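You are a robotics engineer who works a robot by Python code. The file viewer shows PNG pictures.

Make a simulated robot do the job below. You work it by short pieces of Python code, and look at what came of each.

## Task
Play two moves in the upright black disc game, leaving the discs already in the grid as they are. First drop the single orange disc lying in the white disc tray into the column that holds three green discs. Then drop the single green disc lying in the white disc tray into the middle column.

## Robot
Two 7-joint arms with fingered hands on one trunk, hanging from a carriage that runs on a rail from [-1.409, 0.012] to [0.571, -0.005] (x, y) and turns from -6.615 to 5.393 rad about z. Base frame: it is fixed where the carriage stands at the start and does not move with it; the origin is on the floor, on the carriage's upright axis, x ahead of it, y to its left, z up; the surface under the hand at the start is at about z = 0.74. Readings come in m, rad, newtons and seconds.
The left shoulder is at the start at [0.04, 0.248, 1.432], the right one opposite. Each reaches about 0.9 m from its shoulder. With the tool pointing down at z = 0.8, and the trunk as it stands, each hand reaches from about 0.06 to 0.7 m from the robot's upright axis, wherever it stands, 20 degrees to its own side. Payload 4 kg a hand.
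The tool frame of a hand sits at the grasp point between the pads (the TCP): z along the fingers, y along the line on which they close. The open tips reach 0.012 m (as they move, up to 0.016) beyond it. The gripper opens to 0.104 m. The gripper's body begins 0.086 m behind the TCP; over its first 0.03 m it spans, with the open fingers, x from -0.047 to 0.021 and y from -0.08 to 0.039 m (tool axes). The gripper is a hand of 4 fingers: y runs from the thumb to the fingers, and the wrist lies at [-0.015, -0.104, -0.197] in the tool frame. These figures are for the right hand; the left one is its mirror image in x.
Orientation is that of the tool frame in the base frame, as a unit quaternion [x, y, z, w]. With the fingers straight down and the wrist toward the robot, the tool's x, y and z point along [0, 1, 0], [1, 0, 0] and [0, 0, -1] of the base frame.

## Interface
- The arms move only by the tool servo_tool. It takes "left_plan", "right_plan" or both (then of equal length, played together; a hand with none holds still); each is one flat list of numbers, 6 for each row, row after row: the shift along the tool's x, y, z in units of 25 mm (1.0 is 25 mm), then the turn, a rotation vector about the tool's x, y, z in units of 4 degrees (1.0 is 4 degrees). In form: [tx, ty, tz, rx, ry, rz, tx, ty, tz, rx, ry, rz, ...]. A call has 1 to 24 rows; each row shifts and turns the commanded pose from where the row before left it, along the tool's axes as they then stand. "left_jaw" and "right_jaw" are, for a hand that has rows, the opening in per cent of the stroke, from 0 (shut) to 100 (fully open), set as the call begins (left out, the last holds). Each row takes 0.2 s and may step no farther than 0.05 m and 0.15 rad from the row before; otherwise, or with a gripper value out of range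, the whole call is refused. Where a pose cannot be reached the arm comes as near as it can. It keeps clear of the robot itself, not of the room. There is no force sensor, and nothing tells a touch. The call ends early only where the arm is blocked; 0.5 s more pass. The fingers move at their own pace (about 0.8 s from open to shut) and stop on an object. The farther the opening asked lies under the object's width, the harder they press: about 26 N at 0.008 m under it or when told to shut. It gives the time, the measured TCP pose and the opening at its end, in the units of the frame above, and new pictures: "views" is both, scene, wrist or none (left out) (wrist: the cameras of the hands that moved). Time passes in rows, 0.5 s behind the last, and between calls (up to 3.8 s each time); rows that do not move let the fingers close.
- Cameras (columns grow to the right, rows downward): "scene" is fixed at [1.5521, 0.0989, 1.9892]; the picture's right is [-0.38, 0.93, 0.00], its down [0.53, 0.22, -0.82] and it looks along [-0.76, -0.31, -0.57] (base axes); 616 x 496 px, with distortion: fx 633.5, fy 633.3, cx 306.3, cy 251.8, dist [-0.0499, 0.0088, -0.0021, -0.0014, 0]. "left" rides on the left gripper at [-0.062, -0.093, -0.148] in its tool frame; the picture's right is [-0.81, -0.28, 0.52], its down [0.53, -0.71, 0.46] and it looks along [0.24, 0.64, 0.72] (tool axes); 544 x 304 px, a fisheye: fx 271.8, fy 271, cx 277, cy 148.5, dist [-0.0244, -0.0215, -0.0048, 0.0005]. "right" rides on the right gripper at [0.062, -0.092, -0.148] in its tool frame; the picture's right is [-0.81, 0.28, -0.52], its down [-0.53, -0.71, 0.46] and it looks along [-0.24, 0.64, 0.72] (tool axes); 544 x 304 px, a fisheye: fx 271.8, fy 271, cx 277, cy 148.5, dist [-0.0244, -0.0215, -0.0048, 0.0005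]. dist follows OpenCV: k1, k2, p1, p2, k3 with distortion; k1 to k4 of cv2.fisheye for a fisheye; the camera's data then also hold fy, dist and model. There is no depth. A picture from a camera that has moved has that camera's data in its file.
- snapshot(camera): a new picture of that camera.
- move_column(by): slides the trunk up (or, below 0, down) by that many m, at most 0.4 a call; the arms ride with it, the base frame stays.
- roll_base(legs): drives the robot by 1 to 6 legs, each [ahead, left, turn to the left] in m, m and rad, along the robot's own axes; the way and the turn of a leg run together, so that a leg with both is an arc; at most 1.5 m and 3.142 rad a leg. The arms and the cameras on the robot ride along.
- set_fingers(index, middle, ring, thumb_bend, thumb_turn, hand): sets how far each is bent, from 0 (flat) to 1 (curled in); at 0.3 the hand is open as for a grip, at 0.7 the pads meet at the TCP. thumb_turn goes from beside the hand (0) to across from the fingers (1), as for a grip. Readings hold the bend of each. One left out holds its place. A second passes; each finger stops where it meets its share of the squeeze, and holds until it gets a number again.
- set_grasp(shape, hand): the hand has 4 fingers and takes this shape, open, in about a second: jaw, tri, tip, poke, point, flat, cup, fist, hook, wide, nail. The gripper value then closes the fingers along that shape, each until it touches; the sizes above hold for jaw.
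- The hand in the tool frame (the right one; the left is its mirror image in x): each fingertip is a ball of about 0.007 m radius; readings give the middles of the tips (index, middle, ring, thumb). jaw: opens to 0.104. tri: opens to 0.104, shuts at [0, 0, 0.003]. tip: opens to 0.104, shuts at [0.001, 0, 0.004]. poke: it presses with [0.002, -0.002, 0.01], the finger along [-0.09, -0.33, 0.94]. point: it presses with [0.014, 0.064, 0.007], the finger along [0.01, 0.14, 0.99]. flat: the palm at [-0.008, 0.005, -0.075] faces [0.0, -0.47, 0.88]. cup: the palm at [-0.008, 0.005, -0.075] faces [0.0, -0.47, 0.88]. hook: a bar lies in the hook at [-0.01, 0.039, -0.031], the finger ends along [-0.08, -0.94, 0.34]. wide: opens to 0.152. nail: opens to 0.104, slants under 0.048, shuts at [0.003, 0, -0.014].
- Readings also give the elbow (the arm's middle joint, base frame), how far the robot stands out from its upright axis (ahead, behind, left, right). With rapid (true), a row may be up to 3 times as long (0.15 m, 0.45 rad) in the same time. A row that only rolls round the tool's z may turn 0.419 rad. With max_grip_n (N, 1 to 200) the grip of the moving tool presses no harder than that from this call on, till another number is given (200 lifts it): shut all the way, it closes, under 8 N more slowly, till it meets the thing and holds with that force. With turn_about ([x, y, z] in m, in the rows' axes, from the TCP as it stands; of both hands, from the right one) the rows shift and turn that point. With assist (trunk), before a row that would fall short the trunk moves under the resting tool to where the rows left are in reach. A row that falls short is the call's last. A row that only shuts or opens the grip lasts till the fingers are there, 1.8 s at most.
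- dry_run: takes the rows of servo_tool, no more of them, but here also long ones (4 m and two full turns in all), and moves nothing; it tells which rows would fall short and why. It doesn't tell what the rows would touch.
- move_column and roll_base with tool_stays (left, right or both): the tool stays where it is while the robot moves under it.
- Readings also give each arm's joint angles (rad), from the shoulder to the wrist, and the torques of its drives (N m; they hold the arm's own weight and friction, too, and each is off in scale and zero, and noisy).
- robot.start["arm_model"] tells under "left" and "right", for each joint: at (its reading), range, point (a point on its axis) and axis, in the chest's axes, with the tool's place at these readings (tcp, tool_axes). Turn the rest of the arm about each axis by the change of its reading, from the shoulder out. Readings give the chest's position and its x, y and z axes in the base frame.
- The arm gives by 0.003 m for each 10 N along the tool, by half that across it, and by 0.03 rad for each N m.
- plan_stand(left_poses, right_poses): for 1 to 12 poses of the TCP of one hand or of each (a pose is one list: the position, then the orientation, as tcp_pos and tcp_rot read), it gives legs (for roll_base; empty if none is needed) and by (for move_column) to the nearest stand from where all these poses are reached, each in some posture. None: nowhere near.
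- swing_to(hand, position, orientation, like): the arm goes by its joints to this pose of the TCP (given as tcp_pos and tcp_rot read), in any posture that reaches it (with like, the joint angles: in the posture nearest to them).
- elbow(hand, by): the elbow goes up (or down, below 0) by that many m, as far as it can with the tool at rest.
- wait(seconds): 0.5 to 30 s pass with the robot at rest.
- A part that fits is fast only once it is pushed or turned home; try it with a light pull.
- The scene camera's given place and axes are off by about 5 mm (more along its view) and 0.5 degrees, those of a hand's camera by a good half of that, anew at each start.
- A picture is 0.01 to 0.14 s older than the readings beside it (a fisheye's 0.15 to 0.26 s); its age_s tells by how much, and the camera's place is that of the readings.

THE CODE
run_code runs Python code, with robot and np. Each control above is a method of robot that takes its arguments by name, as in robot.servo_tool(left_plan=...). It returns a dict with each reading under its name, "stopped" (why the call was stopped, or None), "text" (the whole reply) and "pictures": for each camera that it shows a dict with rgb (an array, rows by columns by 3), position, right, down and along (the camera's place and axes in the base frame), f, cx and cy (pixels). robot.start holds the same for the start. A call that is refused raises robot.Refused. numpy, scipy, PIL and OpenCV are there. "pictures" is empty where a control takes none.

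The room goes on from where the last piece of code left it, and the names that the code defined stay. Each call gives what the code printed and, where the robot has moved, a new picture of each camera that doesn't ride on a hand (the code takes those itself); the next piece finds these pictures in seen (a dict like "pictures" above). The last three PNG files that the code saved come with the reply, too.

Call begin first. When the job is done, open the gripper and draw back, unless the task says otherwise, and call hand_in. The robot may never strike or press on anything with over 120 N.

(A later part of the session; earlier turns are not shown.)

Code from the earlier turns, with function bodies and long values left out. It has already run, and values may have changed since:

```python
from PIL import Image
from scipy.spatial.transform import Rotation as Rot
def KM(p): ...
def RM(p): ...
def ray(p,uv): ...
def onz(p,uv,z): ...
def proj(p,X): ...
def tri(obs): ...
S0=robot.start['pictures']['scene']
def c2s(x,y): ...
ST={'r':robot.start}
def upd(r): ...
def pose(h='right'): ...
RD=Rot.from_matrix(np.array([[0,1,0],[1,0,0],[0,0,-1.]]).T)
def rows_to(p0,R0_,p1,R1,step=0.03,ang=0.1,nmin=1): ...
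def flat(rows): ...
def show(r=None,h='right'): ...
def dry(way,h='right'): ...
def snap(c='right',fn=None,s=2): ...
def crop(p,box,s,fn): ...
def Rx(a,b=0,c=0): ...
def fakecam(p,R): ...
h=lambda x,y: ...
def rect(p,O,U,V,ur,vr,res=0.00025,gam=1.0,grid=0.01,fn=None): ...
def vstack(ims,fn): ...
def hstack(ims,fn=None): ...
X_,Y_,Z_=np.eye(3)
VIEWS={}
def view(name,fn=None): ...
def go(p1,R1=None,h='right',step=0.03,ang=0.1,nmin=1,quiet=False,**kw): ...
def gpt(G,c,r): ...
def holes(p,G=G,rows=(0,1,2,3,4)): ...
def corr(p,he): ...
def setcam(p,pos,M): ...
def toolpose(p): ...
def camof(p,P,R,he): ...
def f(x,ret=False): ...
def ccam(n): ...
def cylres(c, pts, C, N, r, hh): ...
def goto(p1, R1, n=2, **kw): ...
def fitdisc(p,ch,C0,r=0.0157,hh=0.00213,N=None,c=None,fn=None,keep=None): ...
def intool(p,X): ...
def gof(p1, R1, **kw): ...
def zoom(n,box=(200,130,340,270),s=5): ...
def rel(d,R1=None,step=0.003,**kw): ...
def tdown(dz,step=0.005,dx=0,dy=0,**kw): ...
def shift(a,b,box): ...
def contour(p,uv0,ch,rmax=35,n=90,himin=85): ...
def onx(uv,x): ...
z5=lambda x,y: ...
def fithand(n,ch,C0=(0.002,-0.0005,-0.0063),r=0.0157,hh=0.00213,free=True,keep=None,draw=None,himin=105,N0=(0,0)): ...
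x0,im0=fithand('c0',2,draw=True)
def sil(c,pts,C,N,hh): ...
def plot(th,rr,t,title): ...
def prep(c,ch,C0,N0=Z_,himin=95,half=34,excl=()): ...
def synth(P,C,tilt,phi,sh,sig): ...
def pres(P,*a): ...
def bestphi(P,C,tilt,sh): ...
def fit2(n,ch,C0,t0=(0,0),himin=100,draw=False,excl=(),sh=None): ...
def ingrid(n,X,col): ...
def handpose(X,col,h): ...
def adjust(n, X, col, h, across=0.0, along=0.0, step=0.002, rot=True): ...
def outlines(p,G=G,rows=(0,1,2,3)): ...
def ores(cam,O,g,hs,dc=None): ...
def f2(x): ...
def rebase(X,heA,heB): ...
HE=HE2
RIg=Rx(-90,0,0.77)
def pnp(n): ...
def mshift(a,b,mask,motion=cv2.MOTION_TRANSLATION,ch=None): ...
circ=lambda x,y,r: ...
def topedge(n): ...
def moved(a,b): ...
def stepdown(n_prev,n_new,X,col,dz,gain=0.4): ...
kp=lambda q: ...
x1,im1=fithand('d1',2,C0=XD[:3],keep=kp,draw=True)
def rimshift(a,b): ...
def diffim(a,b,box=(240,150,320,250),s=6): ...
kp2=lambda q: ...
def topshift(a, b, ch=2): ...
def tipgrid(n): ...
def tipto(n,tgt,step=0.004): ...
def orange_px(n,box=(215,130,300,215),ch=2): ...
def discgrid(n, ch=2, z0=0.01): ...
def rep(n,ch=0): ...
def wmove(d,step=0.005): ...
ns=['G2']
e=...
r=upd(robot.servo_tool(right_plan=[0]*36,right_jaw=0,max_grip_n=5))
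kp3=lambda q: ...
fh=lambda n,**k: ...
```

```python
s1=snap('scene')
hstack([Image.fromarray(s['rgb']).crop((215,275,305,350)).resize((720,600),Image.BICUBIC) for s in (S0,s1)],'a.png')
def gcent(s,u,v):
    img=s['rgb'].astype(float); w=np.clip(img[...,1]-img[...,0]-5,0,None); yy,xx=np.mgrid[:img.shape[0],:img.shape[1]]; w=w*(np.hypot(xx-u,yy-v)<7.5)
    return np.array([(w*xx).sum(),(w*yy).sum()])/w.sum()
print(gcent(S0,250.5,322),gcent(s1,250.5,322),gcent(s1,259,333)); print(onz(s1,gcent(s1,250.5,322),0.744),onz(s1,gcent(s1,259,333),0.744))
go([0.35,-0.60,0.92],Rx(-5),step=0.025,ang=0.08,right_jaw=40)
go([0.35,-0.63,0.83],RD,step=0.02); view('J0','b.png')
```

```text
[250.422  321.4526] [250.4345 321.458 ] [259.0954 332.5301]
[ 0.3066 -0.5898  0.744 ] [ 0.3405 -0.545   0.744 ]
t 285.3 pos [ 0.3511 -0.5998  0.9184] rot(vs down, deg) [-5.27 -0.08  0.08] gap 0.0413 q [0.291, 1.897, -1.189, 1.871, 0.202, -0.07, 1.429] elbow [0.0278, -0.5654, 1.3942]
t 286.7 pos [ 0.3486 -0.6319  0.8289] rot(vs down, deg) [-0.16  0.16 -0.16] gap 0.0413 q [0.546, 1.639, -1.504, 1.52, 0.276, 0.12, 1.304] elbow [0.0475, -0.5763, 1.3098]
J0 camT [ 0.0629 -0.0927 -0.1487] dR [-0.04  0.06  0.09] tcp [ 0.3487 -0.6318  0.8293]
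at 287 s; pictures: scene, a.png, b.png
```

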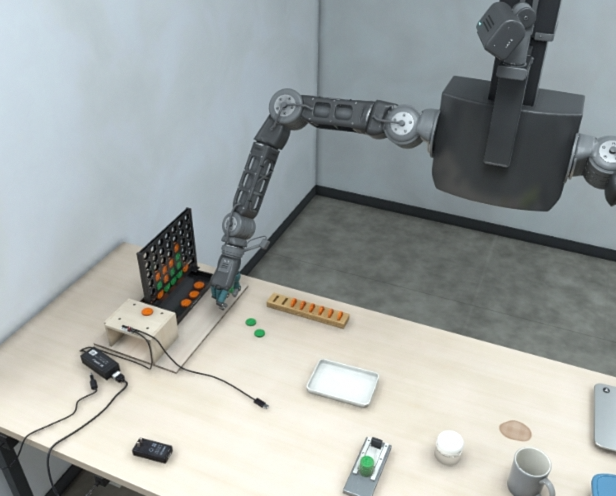

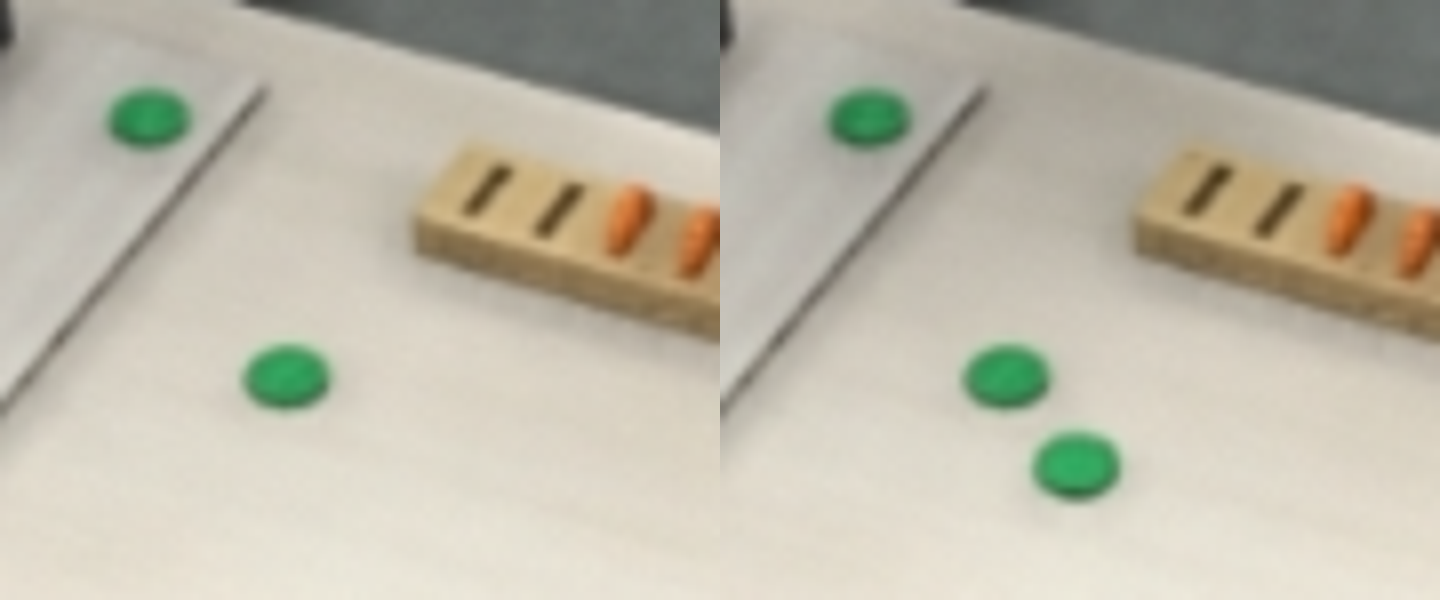

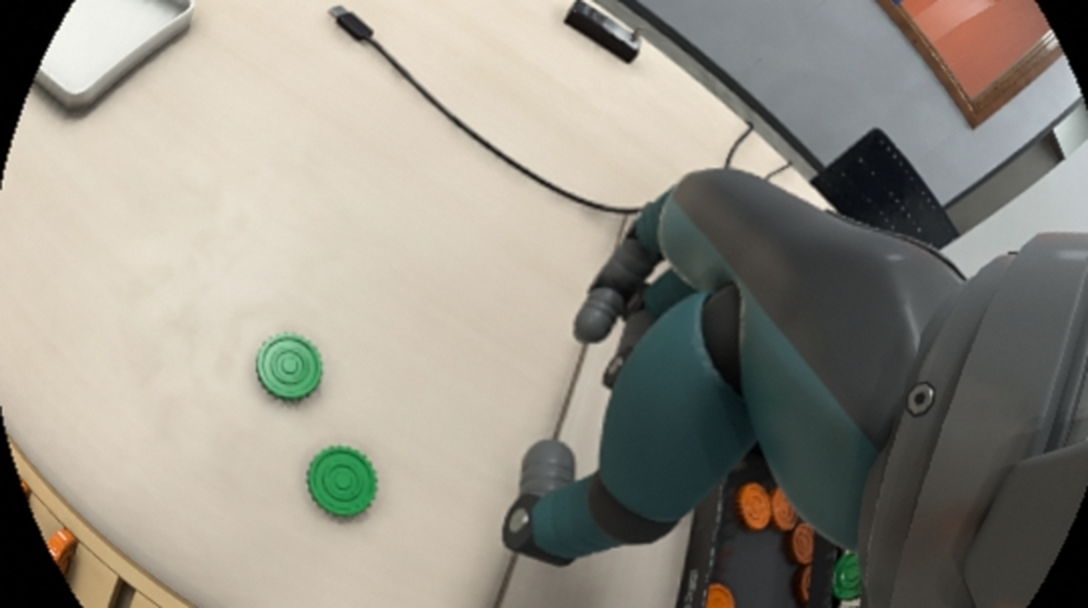

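```python
ZG=0.7427; v=VIEWS['J0']; c=ccam(v)
Cm,_,_=fitdisc(v,0,onz(c,(144.5,183),ZG)); Co,_,_=fitdisc(v,0,onz(c,(171,240.5),ZG)); print(Cm,Co)
Dg=onz(c,proj(c,Cm),ZG); Dn=onz(c,proj(c,Co),ZG); print(Dg,Dn)
print('rack corners',onz(S0,c2s(788,448),0.76),onz(S0,c2s(812,413),0.76),onz(S0,c2s(1097,535),0.76))
RG=RD*Rot.from_euler('x',-1.5,degrees=True); MID=np.array([0.0015,-0.0008,-0.0143])
gof([*Dg[:2],0.785]-RG.apply(MID),RG,step=0.015); view('J1','a.png'); e=rep('J1')
```

```text
[ 0.3436 -0.5424  0.7398] [ 0.3098 -0.5877  0.7412]
[ 0.3426 -0.5427  0.7427] [ 0.3095 -0.5875  0.7427]
rack corners [ 0.2223 -0.5759  0.76  ] [ 0.1769 -0.5768  0.76  ] [ 0.2271 -0.3255  0.76  ]
t 289.4 pos [ 0.344  -0.5447  0.7715] rot(vs down, deg) [ 0.32 -1.3  -0.16] gap 0.0413 q [0.881, 1.515, -1.958, 1.635, 2.149, 0.209, -0.56] elbow [0.0692, -0.5709, 1.2757]
J1 camT [ 0.0612 -0.0939 -0.1489] dR [-0.06  0.1  -0.15] tcp [ 0.345  -0.5434  0.7707]
  tipz 0.7851 disc [ 0.345  -0.5434  0.7392] in tool [ 0.1 -0.2 31.6] [ 1.3 -2.  28.1] 113 [  1.5  28.1 -14. ] [  0.4 -27.4 -15.3] [5.41, 15.12, 3.65, 0.17, -0.12, 0.54, -0.07] 0.0413
at 290 s; pictures: scene, a.png
```

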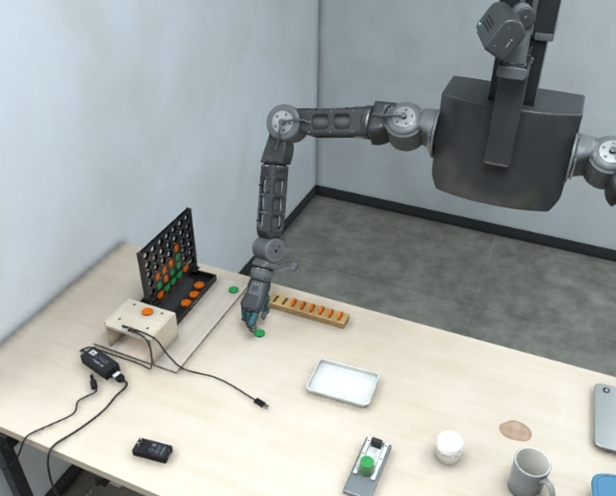

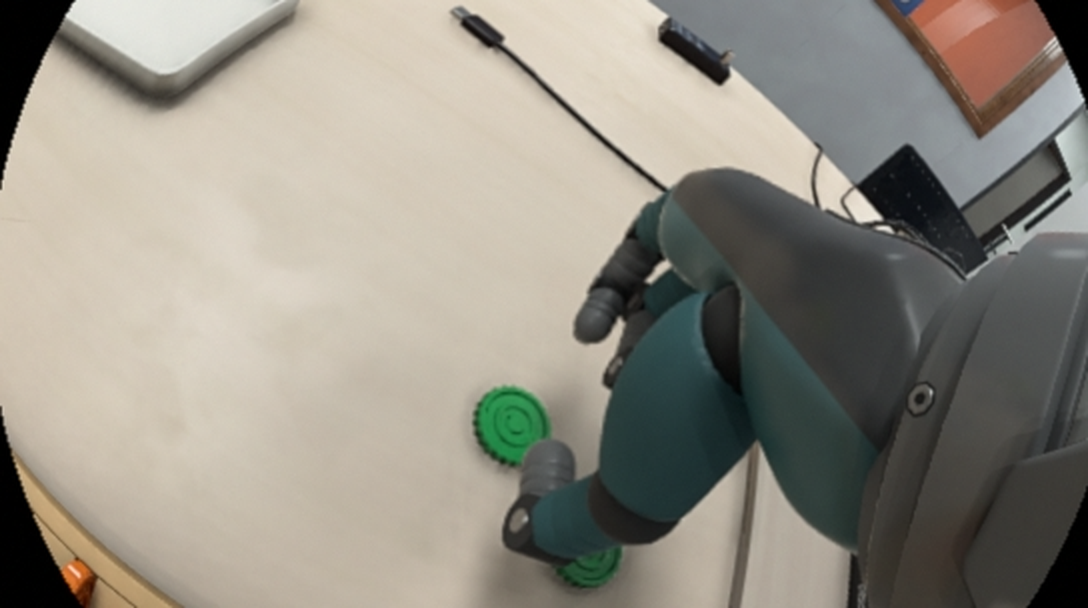

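```python
r=upd(robot.elbow(hand='right',by=-0.15)); show(); view('J2'); e=rep('J2')
wmove([e[0],e[1],-0.023]); view('J3'); e=rep('J3'); show()
assert np.hypot(e[0],e[1])<0.003
wmove([0.6*e[0],0.6*e[1],-0.008]); view('J4'); e=rep('J4')
hstack([zoom(n,(220,140,340,290),5) for n in('J3','J4')],'a.png')
```

```text
t 293.0 pos [ 0.3452 -0.5445  0.7703] rot(vs down, deg) [ 0.24 -1.86 -0.16] gap 0.0414 q [-0.651, 1.421, -0.298, 1.635, 2.606, 0.113, -1.18] elbow [0.028, -0.5674, 1.2515]
J2 camT [ 0.062  -0.0937 -0.1488] dR [ 0.07 -0.02 -0.13] tcp [ 0.3451 -0.5445  0.7703]
  tipz 0.7846 disc [ 0.3448 -0.544   0.738 ] in tool [ 0.3 -0.9 32.3] [ 2.  -3.3 27.5] 110 [  1.5  28.1 -14. ] [  0.4 -27.4 -15.3] [4.93, 18.66, 4.21, 1.17, -0.14, 0.23, -0.16] 0.0414
J3 camT [ 0.0604 -0.0919 -0.1492] dR [ 0.08  0.11 -0.19] tcp [ 0.3431 -0.542   0.7467]
  tipz 0.7612 disc [ 0.346  -0.544   0.7382] in tool [-1.4  2.2  8.8] [ 0.5 -0.5  4.2] 120 [  1.5  28.1 -14. ] [  0.4 -27.4 -15.3] [4.58, 20.44, 4.25, 1.75, -0.1, 0.1, -0.11] 0.0414
t 295.6 pos [ 0.3431 -0.542   0.7467] rot(vs down, deg) [ 0.24 -1.86 -0.16] gap 0.0414 q [-0.482, 1.344, -0.452, 1.567, 2.609, 0.096, -1.241] elbow [0.0225, -0.5617, 1.2274]
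J4 camT [ 0.0629 -0.0928 -0.1478] dR [ 0.05 -0.02 -0.12] tcp [ 0.3435 -0.5433  0.7394]
  tipz 0.7532 disc [ 0.3454 -0.5435  0.738 ] in tool [-0.7  1.9  1. ] [ 1.3 -1.2 -3.8] 112 [  1.5  28.1 -14. ] [  0.4 -27.4 -15.3] [4.54, 21.15, 4.19, 1.25, -0.06, 0.2, -0.16] 0.0414
at 297 s; pictures: scene, a.png
```

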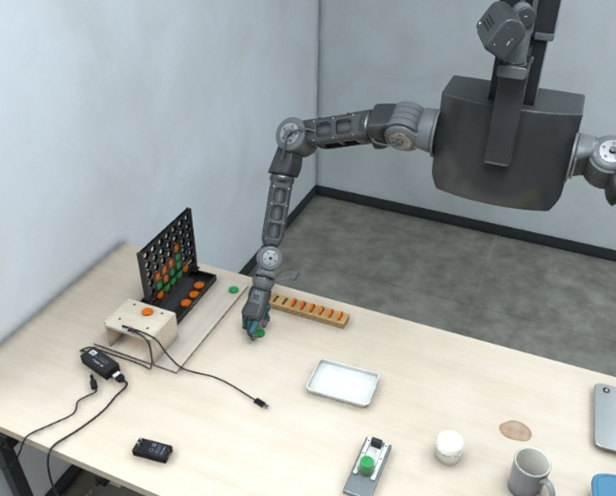

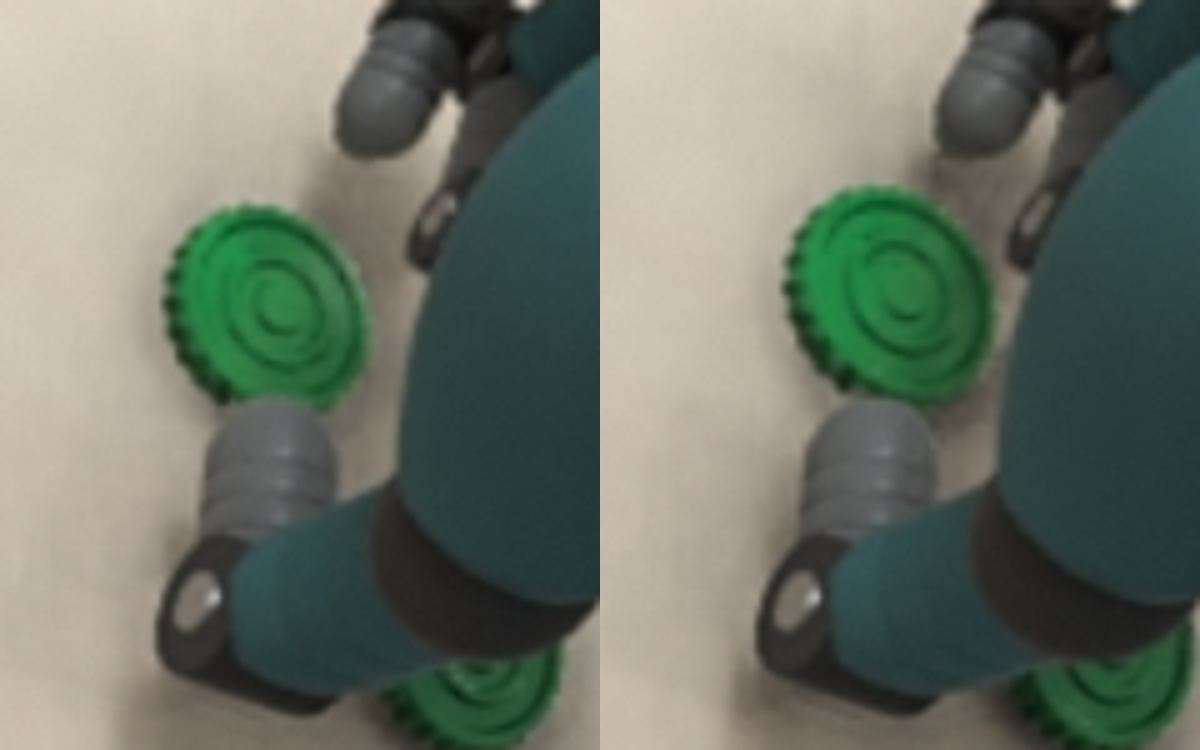

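```python
ZG=0.7422; ns=['J4']
for i in range(5):
    wmove([0,0,-0.0014]); n='J%d'%(5+i); view(n); e=rep(n); ns.append(n)
    tq=ST['r']['right_joint torques']
    if tq[1]<19.4 or abs(tq[5]-0.17)>0.25: break
hstack([zoom(n,(220,140,340,290),4) for n in ns[-3:]],'a.png')
```

```text
J5 camT [ 0.0618 -0.0928 -0.1485] dR [ 0.05  0.01 -0.23] tcp [ 0.3434 -0.5434  0.7391]
  tipz 0.7533 disc [ 0.3459 -0.5444  0.7383] in tool [-1.   2.5  0.8] [ 0.7 -0.1 -3.2] 97 [  1.5  28.1 -14. ] [  0.4 -27.4 -15.3] [4.87, 20.33, 4.09, 1.57, -0.07, 0.24, -0.11] 0.0414
J6 camT [ 0.0634 -0.0921 -0.1477] dR [ 0.08  0.04 -0.09] tcp [ 0.3431 -0.5446  0.7379]
  tipz 0.7517 disc [ 0.3447 -0.5443  0.7394] in tool [-0.4  1.4 -2. ] [ 0.8 -0.4 -4.8] 71 [  1.5  28.1 -14. ] [  0.4 -27.4 -15.3] [4.59, 20.42, 4.1, 1.03, -0.12, 0.2, -0.08] 0.0414
J7 camT [ 0.0604 -0.0924 -0.1472] dR [ 0.08  0.   -0.3 ] tcp [ 0.3441 -0.5421  0.736 ]
  tipz 0.7495 disc [ 0.3461 -0.5435  0.7385] in tool [-0.7  1.9 -3.2] [ 0.9 -0.6 -7. ] 69 [  1.5  28.1 -14. ] [  0.4 -27.4 -15.3] [4.63, 21.05, 3.94, 1.61, -0.07, 0.23, -0.12] 0.0414
J8 camT [ 0.0631 -0.0927 -0.1485] dR [ 0.09  0.08 -0.14] tcp [ 0.3439 -0.5436  0.7347]
  tipz 0.7489 disc [ 0.3448 -0.5432  0.7404] in tool [-0.2  1.1 -5.8] [ 0.6 -0.1 -7.6] 62 [  1.5  28.1 -14. ] [  0.4 -27.4 -15.3] [4.51, 20.89, 4.45, 1.31, -0.06, 0.21, -0.13] 0.0414
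J9 camT [ 0.0611 -0.0935 -0.1481] dR [ 0.03 -0.24  0.05] tcp [ 0.3451 -0.543   0.7339]
  tipz 0.7479 disc [ 0.3454 -0.5435  0.7403] in tool [ 0.1  0.9 -6.6] [ 1.  -0.4 -8.5] 62 [  1.5  28.1 -14. ] [  1.3 -28.8 -14.8] [4.04, 19.35, 3.8, 0.63, -0.07, 0.08, -0.15] 0.0421
at 302 s; pictures: scene, a.png
```

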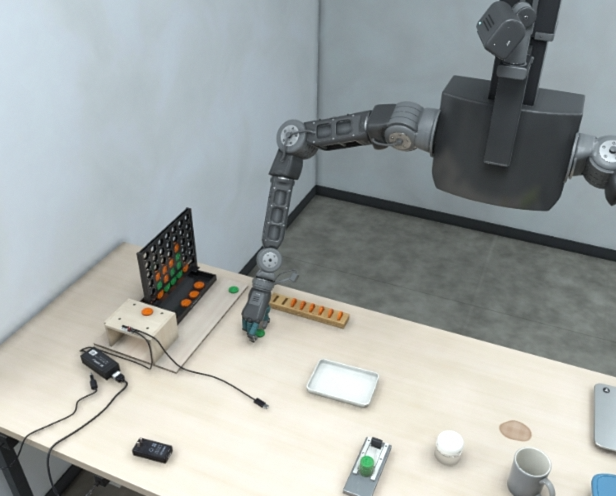

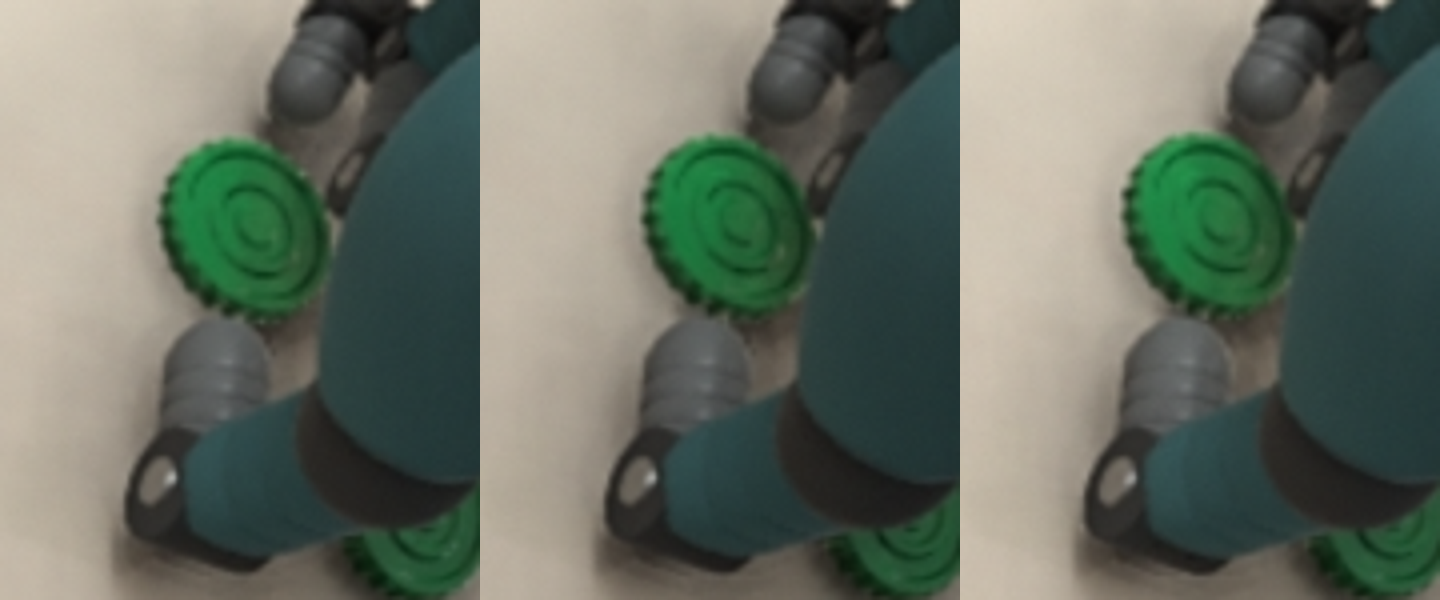

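```python
r=upd(robot.servo_tool(right_plan=[0]*36,right_jaw=0,max_grip_n=5)); print(r['right_finger_gap']); view('K0'); rep('K0')
wmove([0,0,0.014],step=0.007); view('K1'); rep('K1'); x,im=fh('K1',draw=True)
hstack([zoom(n,(220,140,340,290),4) for n in('J9','K0','K1')],'a.png')
Image.fromarray(VIEWS['K1']['rgb']).resize((1088,608),Image.LANCZOS).save('b.png')
```

```text
0.0259
K0 camT [ 0.0607 -0.0935 -0.1483] dR [ 0.01 -0.06  0.04] tcp [ 0.3446 -0.543   0.7341]
  tipz 0.7482 disc [ 0.3437 -0.5431  0.7405] in tool [ 0.6 -0.3 -6.6] [ 1.4 -1.4 -8.3] 78 [  3.3  19.5 -13.1] [  2.1 -21.3 -14.7] [3.91, 19.73, 3.6, 1.47, -0.08, 0.15, -0.15] 0.0259
K1 camT [ 0.0614 -0.0925 -0.1481] dR [-0.1   0.05 -0.03] tcp [ 0.3424 -0.5418  0.7469]
  tipz 0.7609 disc [ 0.3412 -0.5411  0.7536] in tool [ 1.  -1.2 -7. ] [-4.2  6.4  4.6] 78 [  3.3  19.5 -13.1] [  2.1 -21.3 -14.7] [4.98, 19.76, 4.0, 1.14, -0.08, 0.21, -0.14] 0.0254
K1 C [-1.97  6.33  2.48] tilt x,y deg [-11.1  -3.8] sd [0.56 1.18 1.63] [1.5 1. ] 79 0.99
at 306 s; pictures: scene, a.png, b.png
```

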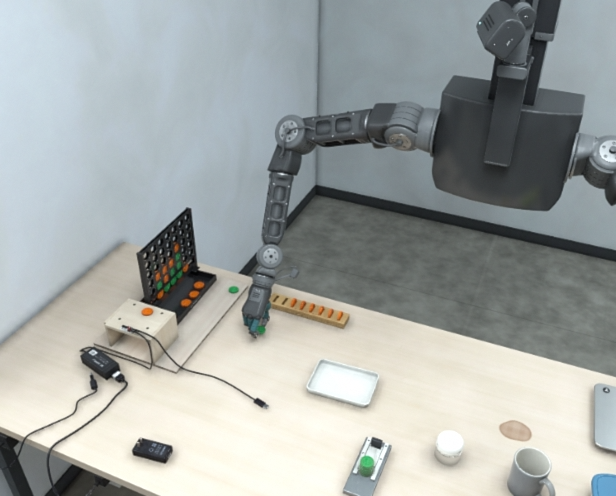

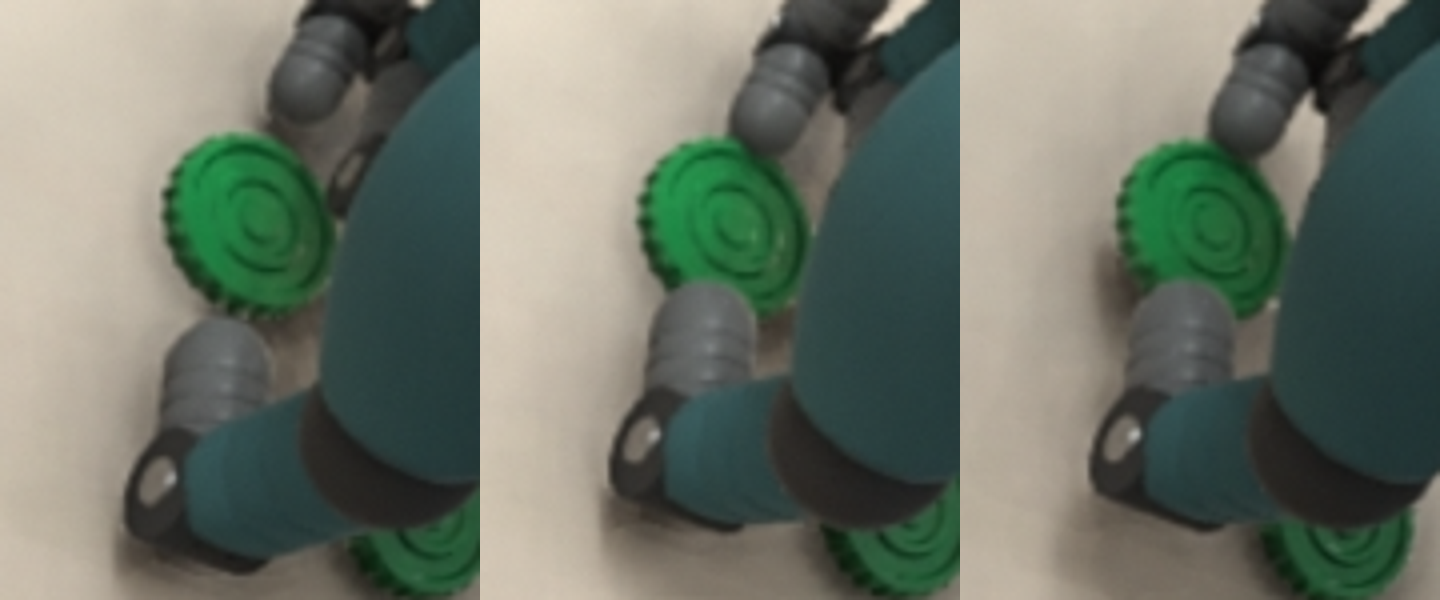

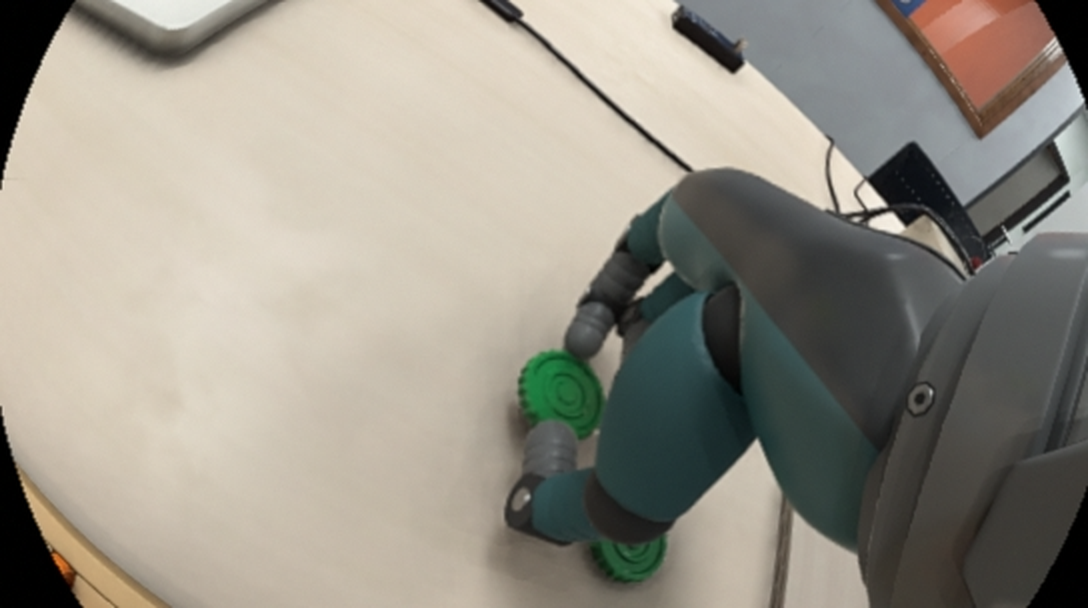

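```python
c=ccam('K1'); print(onz(c,(314.5,272.5),0.744))
wmove([-0.030,-0.040,0.0],step=0.006); view('K2'); P,R=toolpose(VIEWS['K2']); print('disc',P+R.apply([0.001,-0.0012,-0.007]),'tip',P+R.apply(MID),ST['r']['right_finger_gap'],ST['r']['right_joint torques'])
s1=snap('scene'); 
hstack([zoom('K2',(220,140,340,260),5),Image.fromarray(s1['rgb']).crop((225,290,285,350)).resize((600,600),Image.BICUBIC)],'a.png')
```

```text
[ 0.3064 -0.5869  0.744 ]
K2 camT [ 0.0601 -0.0915 -0.1484] dR [-0.16  0.02 -0.03] tcp [ 0.3134 -0.581   0.7483]
disc [ 0.3127 -0.5809  0.7552] tip [ 0.3129 -0.5804  0.7625] 0.0254 [3.38, 17.48, 4.61, 1.2, -0.04, 0.28, -0.15]
at 309 s; pictures: scene, a.png
```

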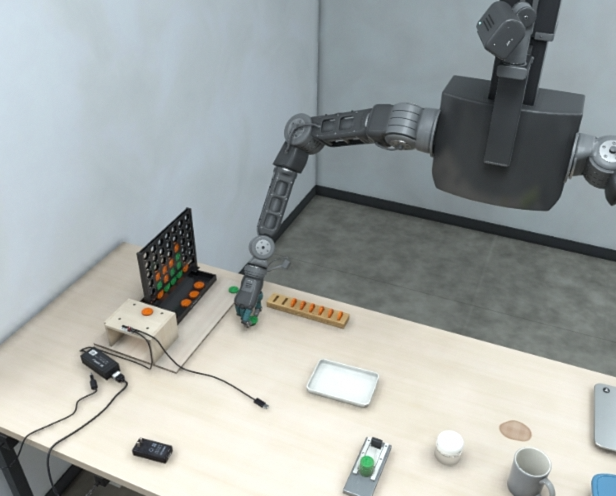

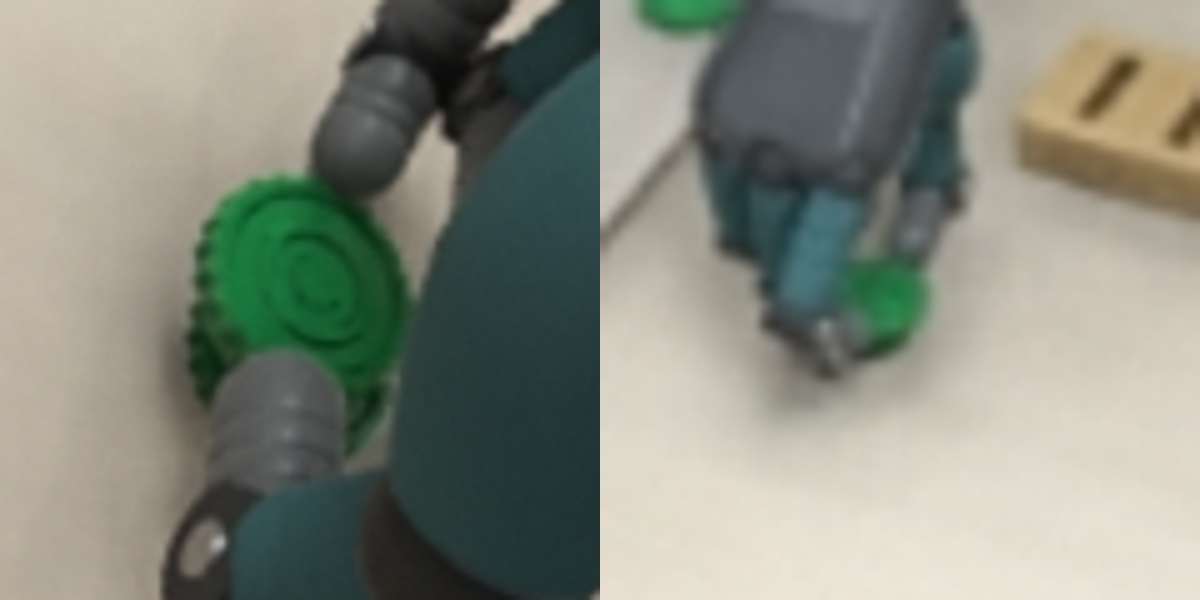

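```python
wmove([-0.0027,0.001,-0.003],step=0.002); view('K3'); P,R=toolpose(VIEWS['K3']); print('tip',P+R.apply(MID),ST['r']['right_finger_gap'],ST['r']['right_joint torques']); ns=['K3']
for i in range(4):
    wmove([0,0,-0.0015]); n='K%d'%(4+i); view(n); ns.append(n); P,R=toolpose(VIEWS[n]); z=(P+R.apply(MID))[2]; print('tip',P+R.apply(MID),ST['r']['right_finger_gap'],ST['r']['right_joint torques'])
    if z<0.7562 or ST['r']['right_joint torques'][1]<16: break
hstack([zoom(n,(220,140,340,260),4) for n in ns[-3:]],'a.png')
```

```text
K3 camT [ 0.0622 -0.0938 -0.1501] dR [-0.08 -0.07 -0.  ] tcp [ 0.3124 -0.5815  0.7446]
tip [ 0.3107 -0.58    0.7596] 0.0254 [2.99, 17.57, 4.58, 1.58, -0.03, 0.27, -0.14]
K4 camT [ 0.0618 -0.0919 -0.1475] dR [-0.02  0.03 -0.01] tcp [ 0.3115 -0.5815  0.7436]
tip [ 0.3107 -0.5801  0.7573] 0.0254 [3.15, 16.99, 4.3, 1.61, 0.01, 0.21, -0.17]
K5 camT [ 0.0617 -0.0933 -0.148 ] dR [-0.07  0.07  0.01] tcp [ 0.3135 -0.5808  0.7421]
tip [ 0.312  -0.5794  0.756 ] 0.0254 [3.07, 17.12, 4.45, 1.7, -0.03, 0.29, -0.13]
at 313 s; pictures: scene, a.png
```

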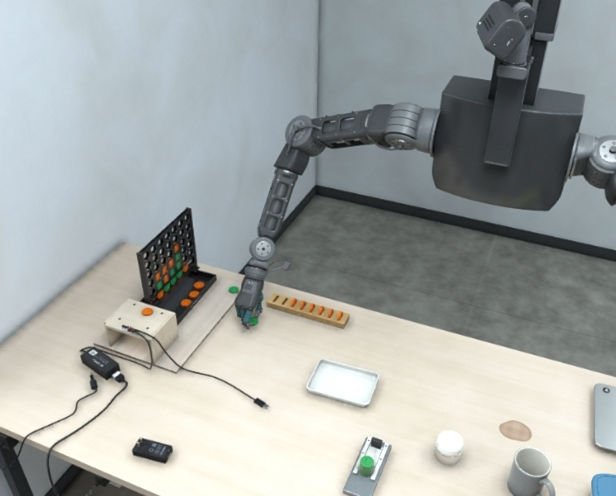

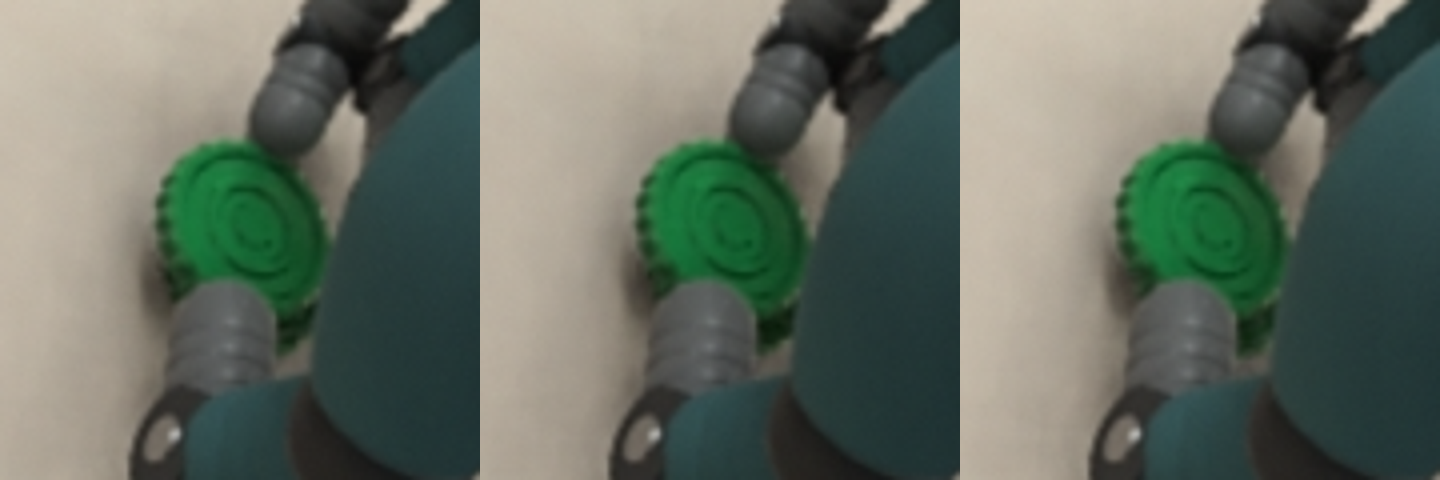

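```python
wmove([0,0,-0.001]); view('K6'); P,R=toolpose(VIEWS['K6']); print('tip',P+R.apply(MID),ST['r']['right_finger_gap'],ST['r']['right_joint torques'])
r=upd(robot.servo_tool(right_plan=[0]*24,right_jaw=39)); view('K7'); P,R=toolpose(VIEWS['K7']); z=(P+R.apply(MID))[2]; print('tip',P+R.apply(MID),ST['r']['right_finger_gap'])
wmove([0,-0.001,0.7513-z],step=0.002); view('K8'); P,R=toolpose(VIEWS['K8']); print('tip',P+R.apply(MID),ST['r']['right_finger_gap'],ST['r']['right_joint torques'])
hstack([zoom(n,(220,140,340,260),4) for n in('K6','K7','K8')],'a.png')
c0=camof(VIEWS['K8'],np.zeros(3),Rot.identity(),HE); print(proj(c0,[[0.002,-0.001,-0.0115],[0.001,-0.0012,-0.007]]))
```

```text
K6 camT [ 0.0629 -0.0934 -0.1478] dR [-0.15  0.03  0.1 ] tcp [ 0.3132 -0.5825  0.7407]
tip [ 0.3117 -0.5806  0.7546] 0.0254 [2.44, 17.21, 3.75, 1.21, -0.04, 0.2, -0.1]
K7 camT [ 0.0615 -0.0932 -0.1479] dR [-0.1   0.01  0.01] tcp [ 0.3126 -0.5822  0.7408]
tip [ 0.3112 -0.581   0.7547] 0.0421
K8 camT [ 0.0623 -0.0924 -0.148 ] dR [-0.14  0.03  0.05] tcp [ 0.3119 -0.5836  0.7364]
tip [ 0.3109 -0.582   0.7504] 0.0421 [3.25, 18.28, 4.61, 1.77, -0.01, 0.24, -0.12]
[[283.4083 194.3702]
 [280.8685 197.5599]]
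at 318 s; pictures: scene, a.png
```

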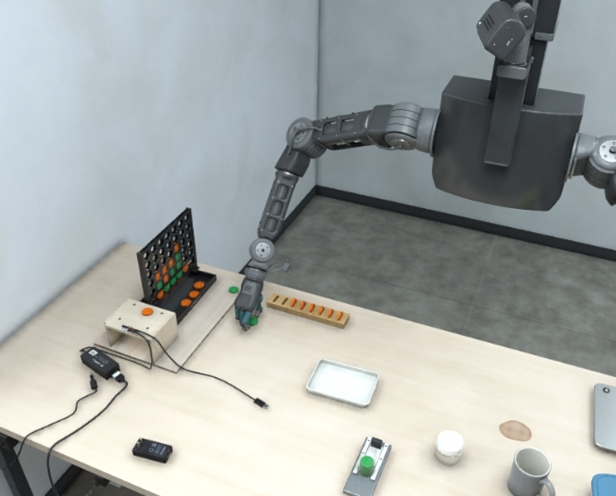

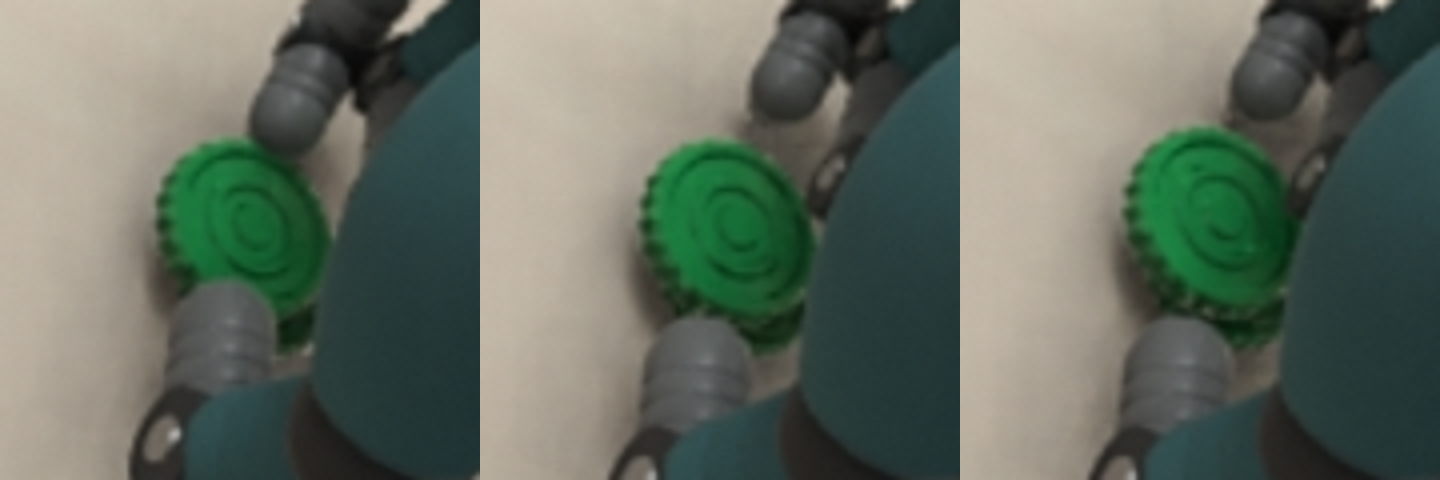

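```python
r=upd(robot.servo_tool(right_plan=[0]*36,right_jaw=0,max_grip_n=5)); print(r['right_finger_gap']); view('L0'); print(VIEWS['L0']['tips'])
wmove([0,0,0.008],step=0.004); view('L1'); print(ST['r']['right_finger_gap'],VIEWS['L1']['tips'])
wmove([0,0,0.012],step=0.006); view('L2'); print(ST['r']['right_finger_gap'])
hstack([zoom(n,(220,140,340,260),4) for n in('L0','L1','L2')],'a.png')
```

```text
0.0264
L0 camT [ 0.0623 -0.0924 -0.1479] dR [-0.16  0.03  0.05] tcp [ 0.312  -0.5836  0.7366]
[[ 0.0022  0.0204 -0.0131]
 [-0.0088 -0.0025 -0.0563]
 [-0.0255 -0.0048 -0.0638]
 [ 0.002  -0.0225 -0.0145]]
L1 camT [ 0.0605 -0.0935 -0.1491] dR [-0.06  0.05 -0.05] tcp [ 0.3113 -0.5824  0.7445]
0.0264 [[ 0.0022  0.0204 -0.0131]
 [-0.0088 -0.0025 -0.0563]
 [-0.0255 -0.0048 -0.0638]
 [ 0.002  -0.0225 -0.0145]]
L2 camT [ 0.0633 -0.0916 -0.148 ] dR [-0.13 -0.01 -0.12] tcp [ 0.3111 -0.5832  0.7567]
0.0264
at 323 s; pictures: scene, a.png
```

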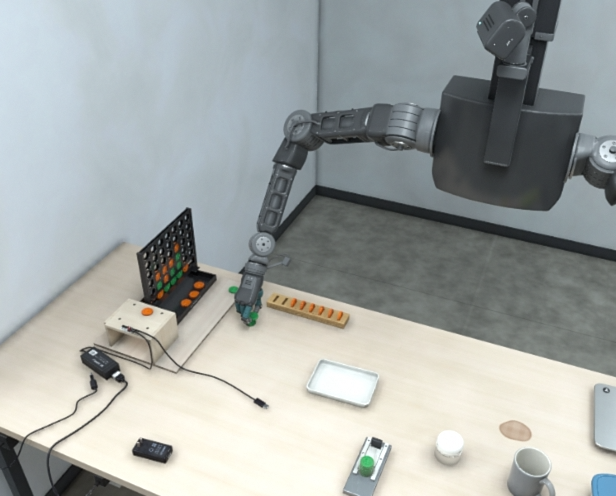

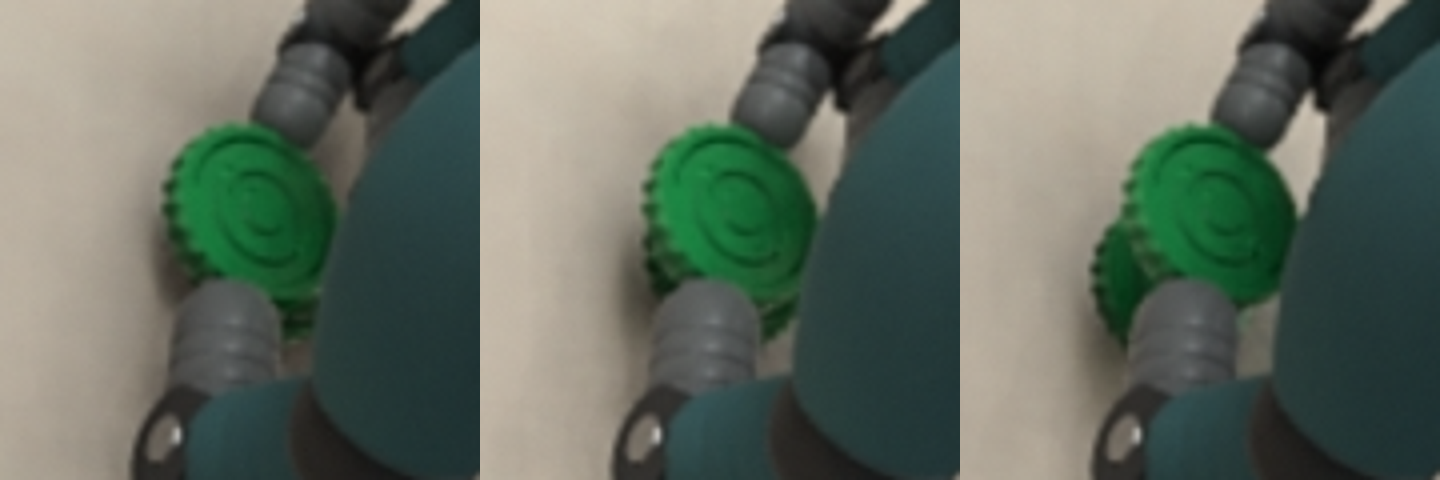

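```python
P,R=toolpose(VIEWS['L0']); N0=R.inv().apply(-Z_); print('flat normal in tool, deg',np.degrees(N0[:2]))
fh=lambda n,**k:fithand(n,0,C0=(0.002,-0.001,-0.012),keep=kp3,r=0.01522,hh=0.0025,**k)
way=[([0.33,-0.57,0.80],RD),([0.33,-0.60,0.87],Rx(-30)),([0.32,-0.66,0.95],Rx(-60)),([0.31,-0.77,1.06],RIg)]
r=dry(way); assert 'every row' in r['text']
for i,(p,R) in enumerate(way):
    go(p,R,step=0.008,ang=0.035); view('M%d'%i); print(ST['r']['right_finger_gap'],VIEWS['M%d'%i]['tips'][[0,3]].ravel()*1000)
    assert ST['r']['right_finger_gap']>0.022
    fh('M%d'%i)
x0,im0=fh('M0',draw=True); x1,im1=fh('M3',draw=True); hstack([im0,im1],'a.png')
Image.fromarray(VIEWS['M3']['rgb']).resize((1088,608),Image.LANCZOS).save('b.png')
```

```text
flat normal in tool, deg [-0.2571 -1.7792]
7 every row is in reach
right fingertips at the last pose, as now bent (base frame): [[0.331, -0.756, 1.058], [0.307, -0.713, 1.069], [0.305, -0.706, 1.085], [0.289, -0.755, 1.058]]
t 326.5 pos [ 0.33   -0.5707  0.8011] rot(vs down, deg) [ 0.16 -0.16  0.  ] gap 0.0264 q [-0.723, 0.78, 0.428, 1.67, 1.176, -0.618, -0.396] elbow [-0.0853, -0.4858, 1.1287]
M0 camT [ 0.0622 -0.0926 -0.1476] dR [ 0.01  0.06 -0.  ] tcp [ 0.3301 -0.5706  0.8009]
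0.0264 [  2.6  20.1 -13.6   1.8 -23.  -14.2]
M0 C [  4.16  -3.58 -14.81] tilt x,y deg [ 2.3 -0.2] sd [0.18 0.3  0.44] [0.7 0.7] 100 1.19
t 330.6 pos [ 0.3313 -0.5993  0.8686] rot(vs down, deg) [-30.57   0.25   0.08] gap 0.0264 q [-0.73, 0.593, 0.508, 1.99, 0.297, -0.778, -0.106] elbow [-0.1131, -0.442, 1.1048]
M1 camT [ 0.061  -0.0919 -0.1488] dR [ 0.   -0.03 -0.02] tcp [ 0.3311 -0.5992  0.8684]
0.0264 [  1.8  20.4 -14.    2.6 -22.  -15.7]
M1 C [  4.33  -3.91 -15.93] tilt x,y deg [-0.3 -4.9] sd [0.74 1.51 2.11] [1.  1.2] 84 0.96
t 334.6 pos [ 0.3196 -0.6601  0.95  ] rot(vs down, deg) [-59.98  -0.08  -0.08] gap 0.0264 q [-0.721, 0.469, 0.564, 2.082, -0.26, -0.759, -0.138] elbow [-0.1267, -0.41, 1.0854]
M2 camT [ 0.0607 -0.0929 -0.1482] dR [-0.1  -0.01 -0.07] tcp [ 0.3197 -0.6598  0.9497]
0.0264 [  1.8  20.4 -14.    2.6 -22.  -15.7]
M2 C [  2.71  -0.28 -10.73] tilt x,y deg [-0.9 -2.1] sd [1.16 2.42 3.38] [1.8 2.3] 54 0.98
t 339.7 pos [ 0.3097 -0.7704  1.0612] rot(vs down, deg) [-90.    -0.54   0.54] gap 0.0264 q [-0.648, 0.469, 0.74, 1.93, -0.716, -0.501, -0.127] elbow [-0.111, -0.4148, 1.077]
M3 camT [ 0.0628 -0.0932 -0.1488] dR [ 0.02 -0.01 -0.04] tcp [ 0.3107 -0.7705  1.0607]
0.0264 [  1.8  20.4 -14.    2.6 -22.  -15.7]
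M3 C [  4.14  -3.06 -14.79] tilt x,y deg [ 1.2 -2.9] sd [0.17 0.29 0.43] [0.6 0.5] 101 1.12
M0 C [  4.16  -3.58 -14.81] tilt x,y deg [ 2.3 -0.2] sd [0.18 0.3  0.44] [0.7 0.7] 100 1.19
M3 C [  4.14  -3.06 -14.79] tilt x,y deg [ 1.2 -2.9] sd [0.17 0.29 0.43] [0.6 0.5] 101 1.12
at 340 s; pictures: scene, a.png, b.png
```

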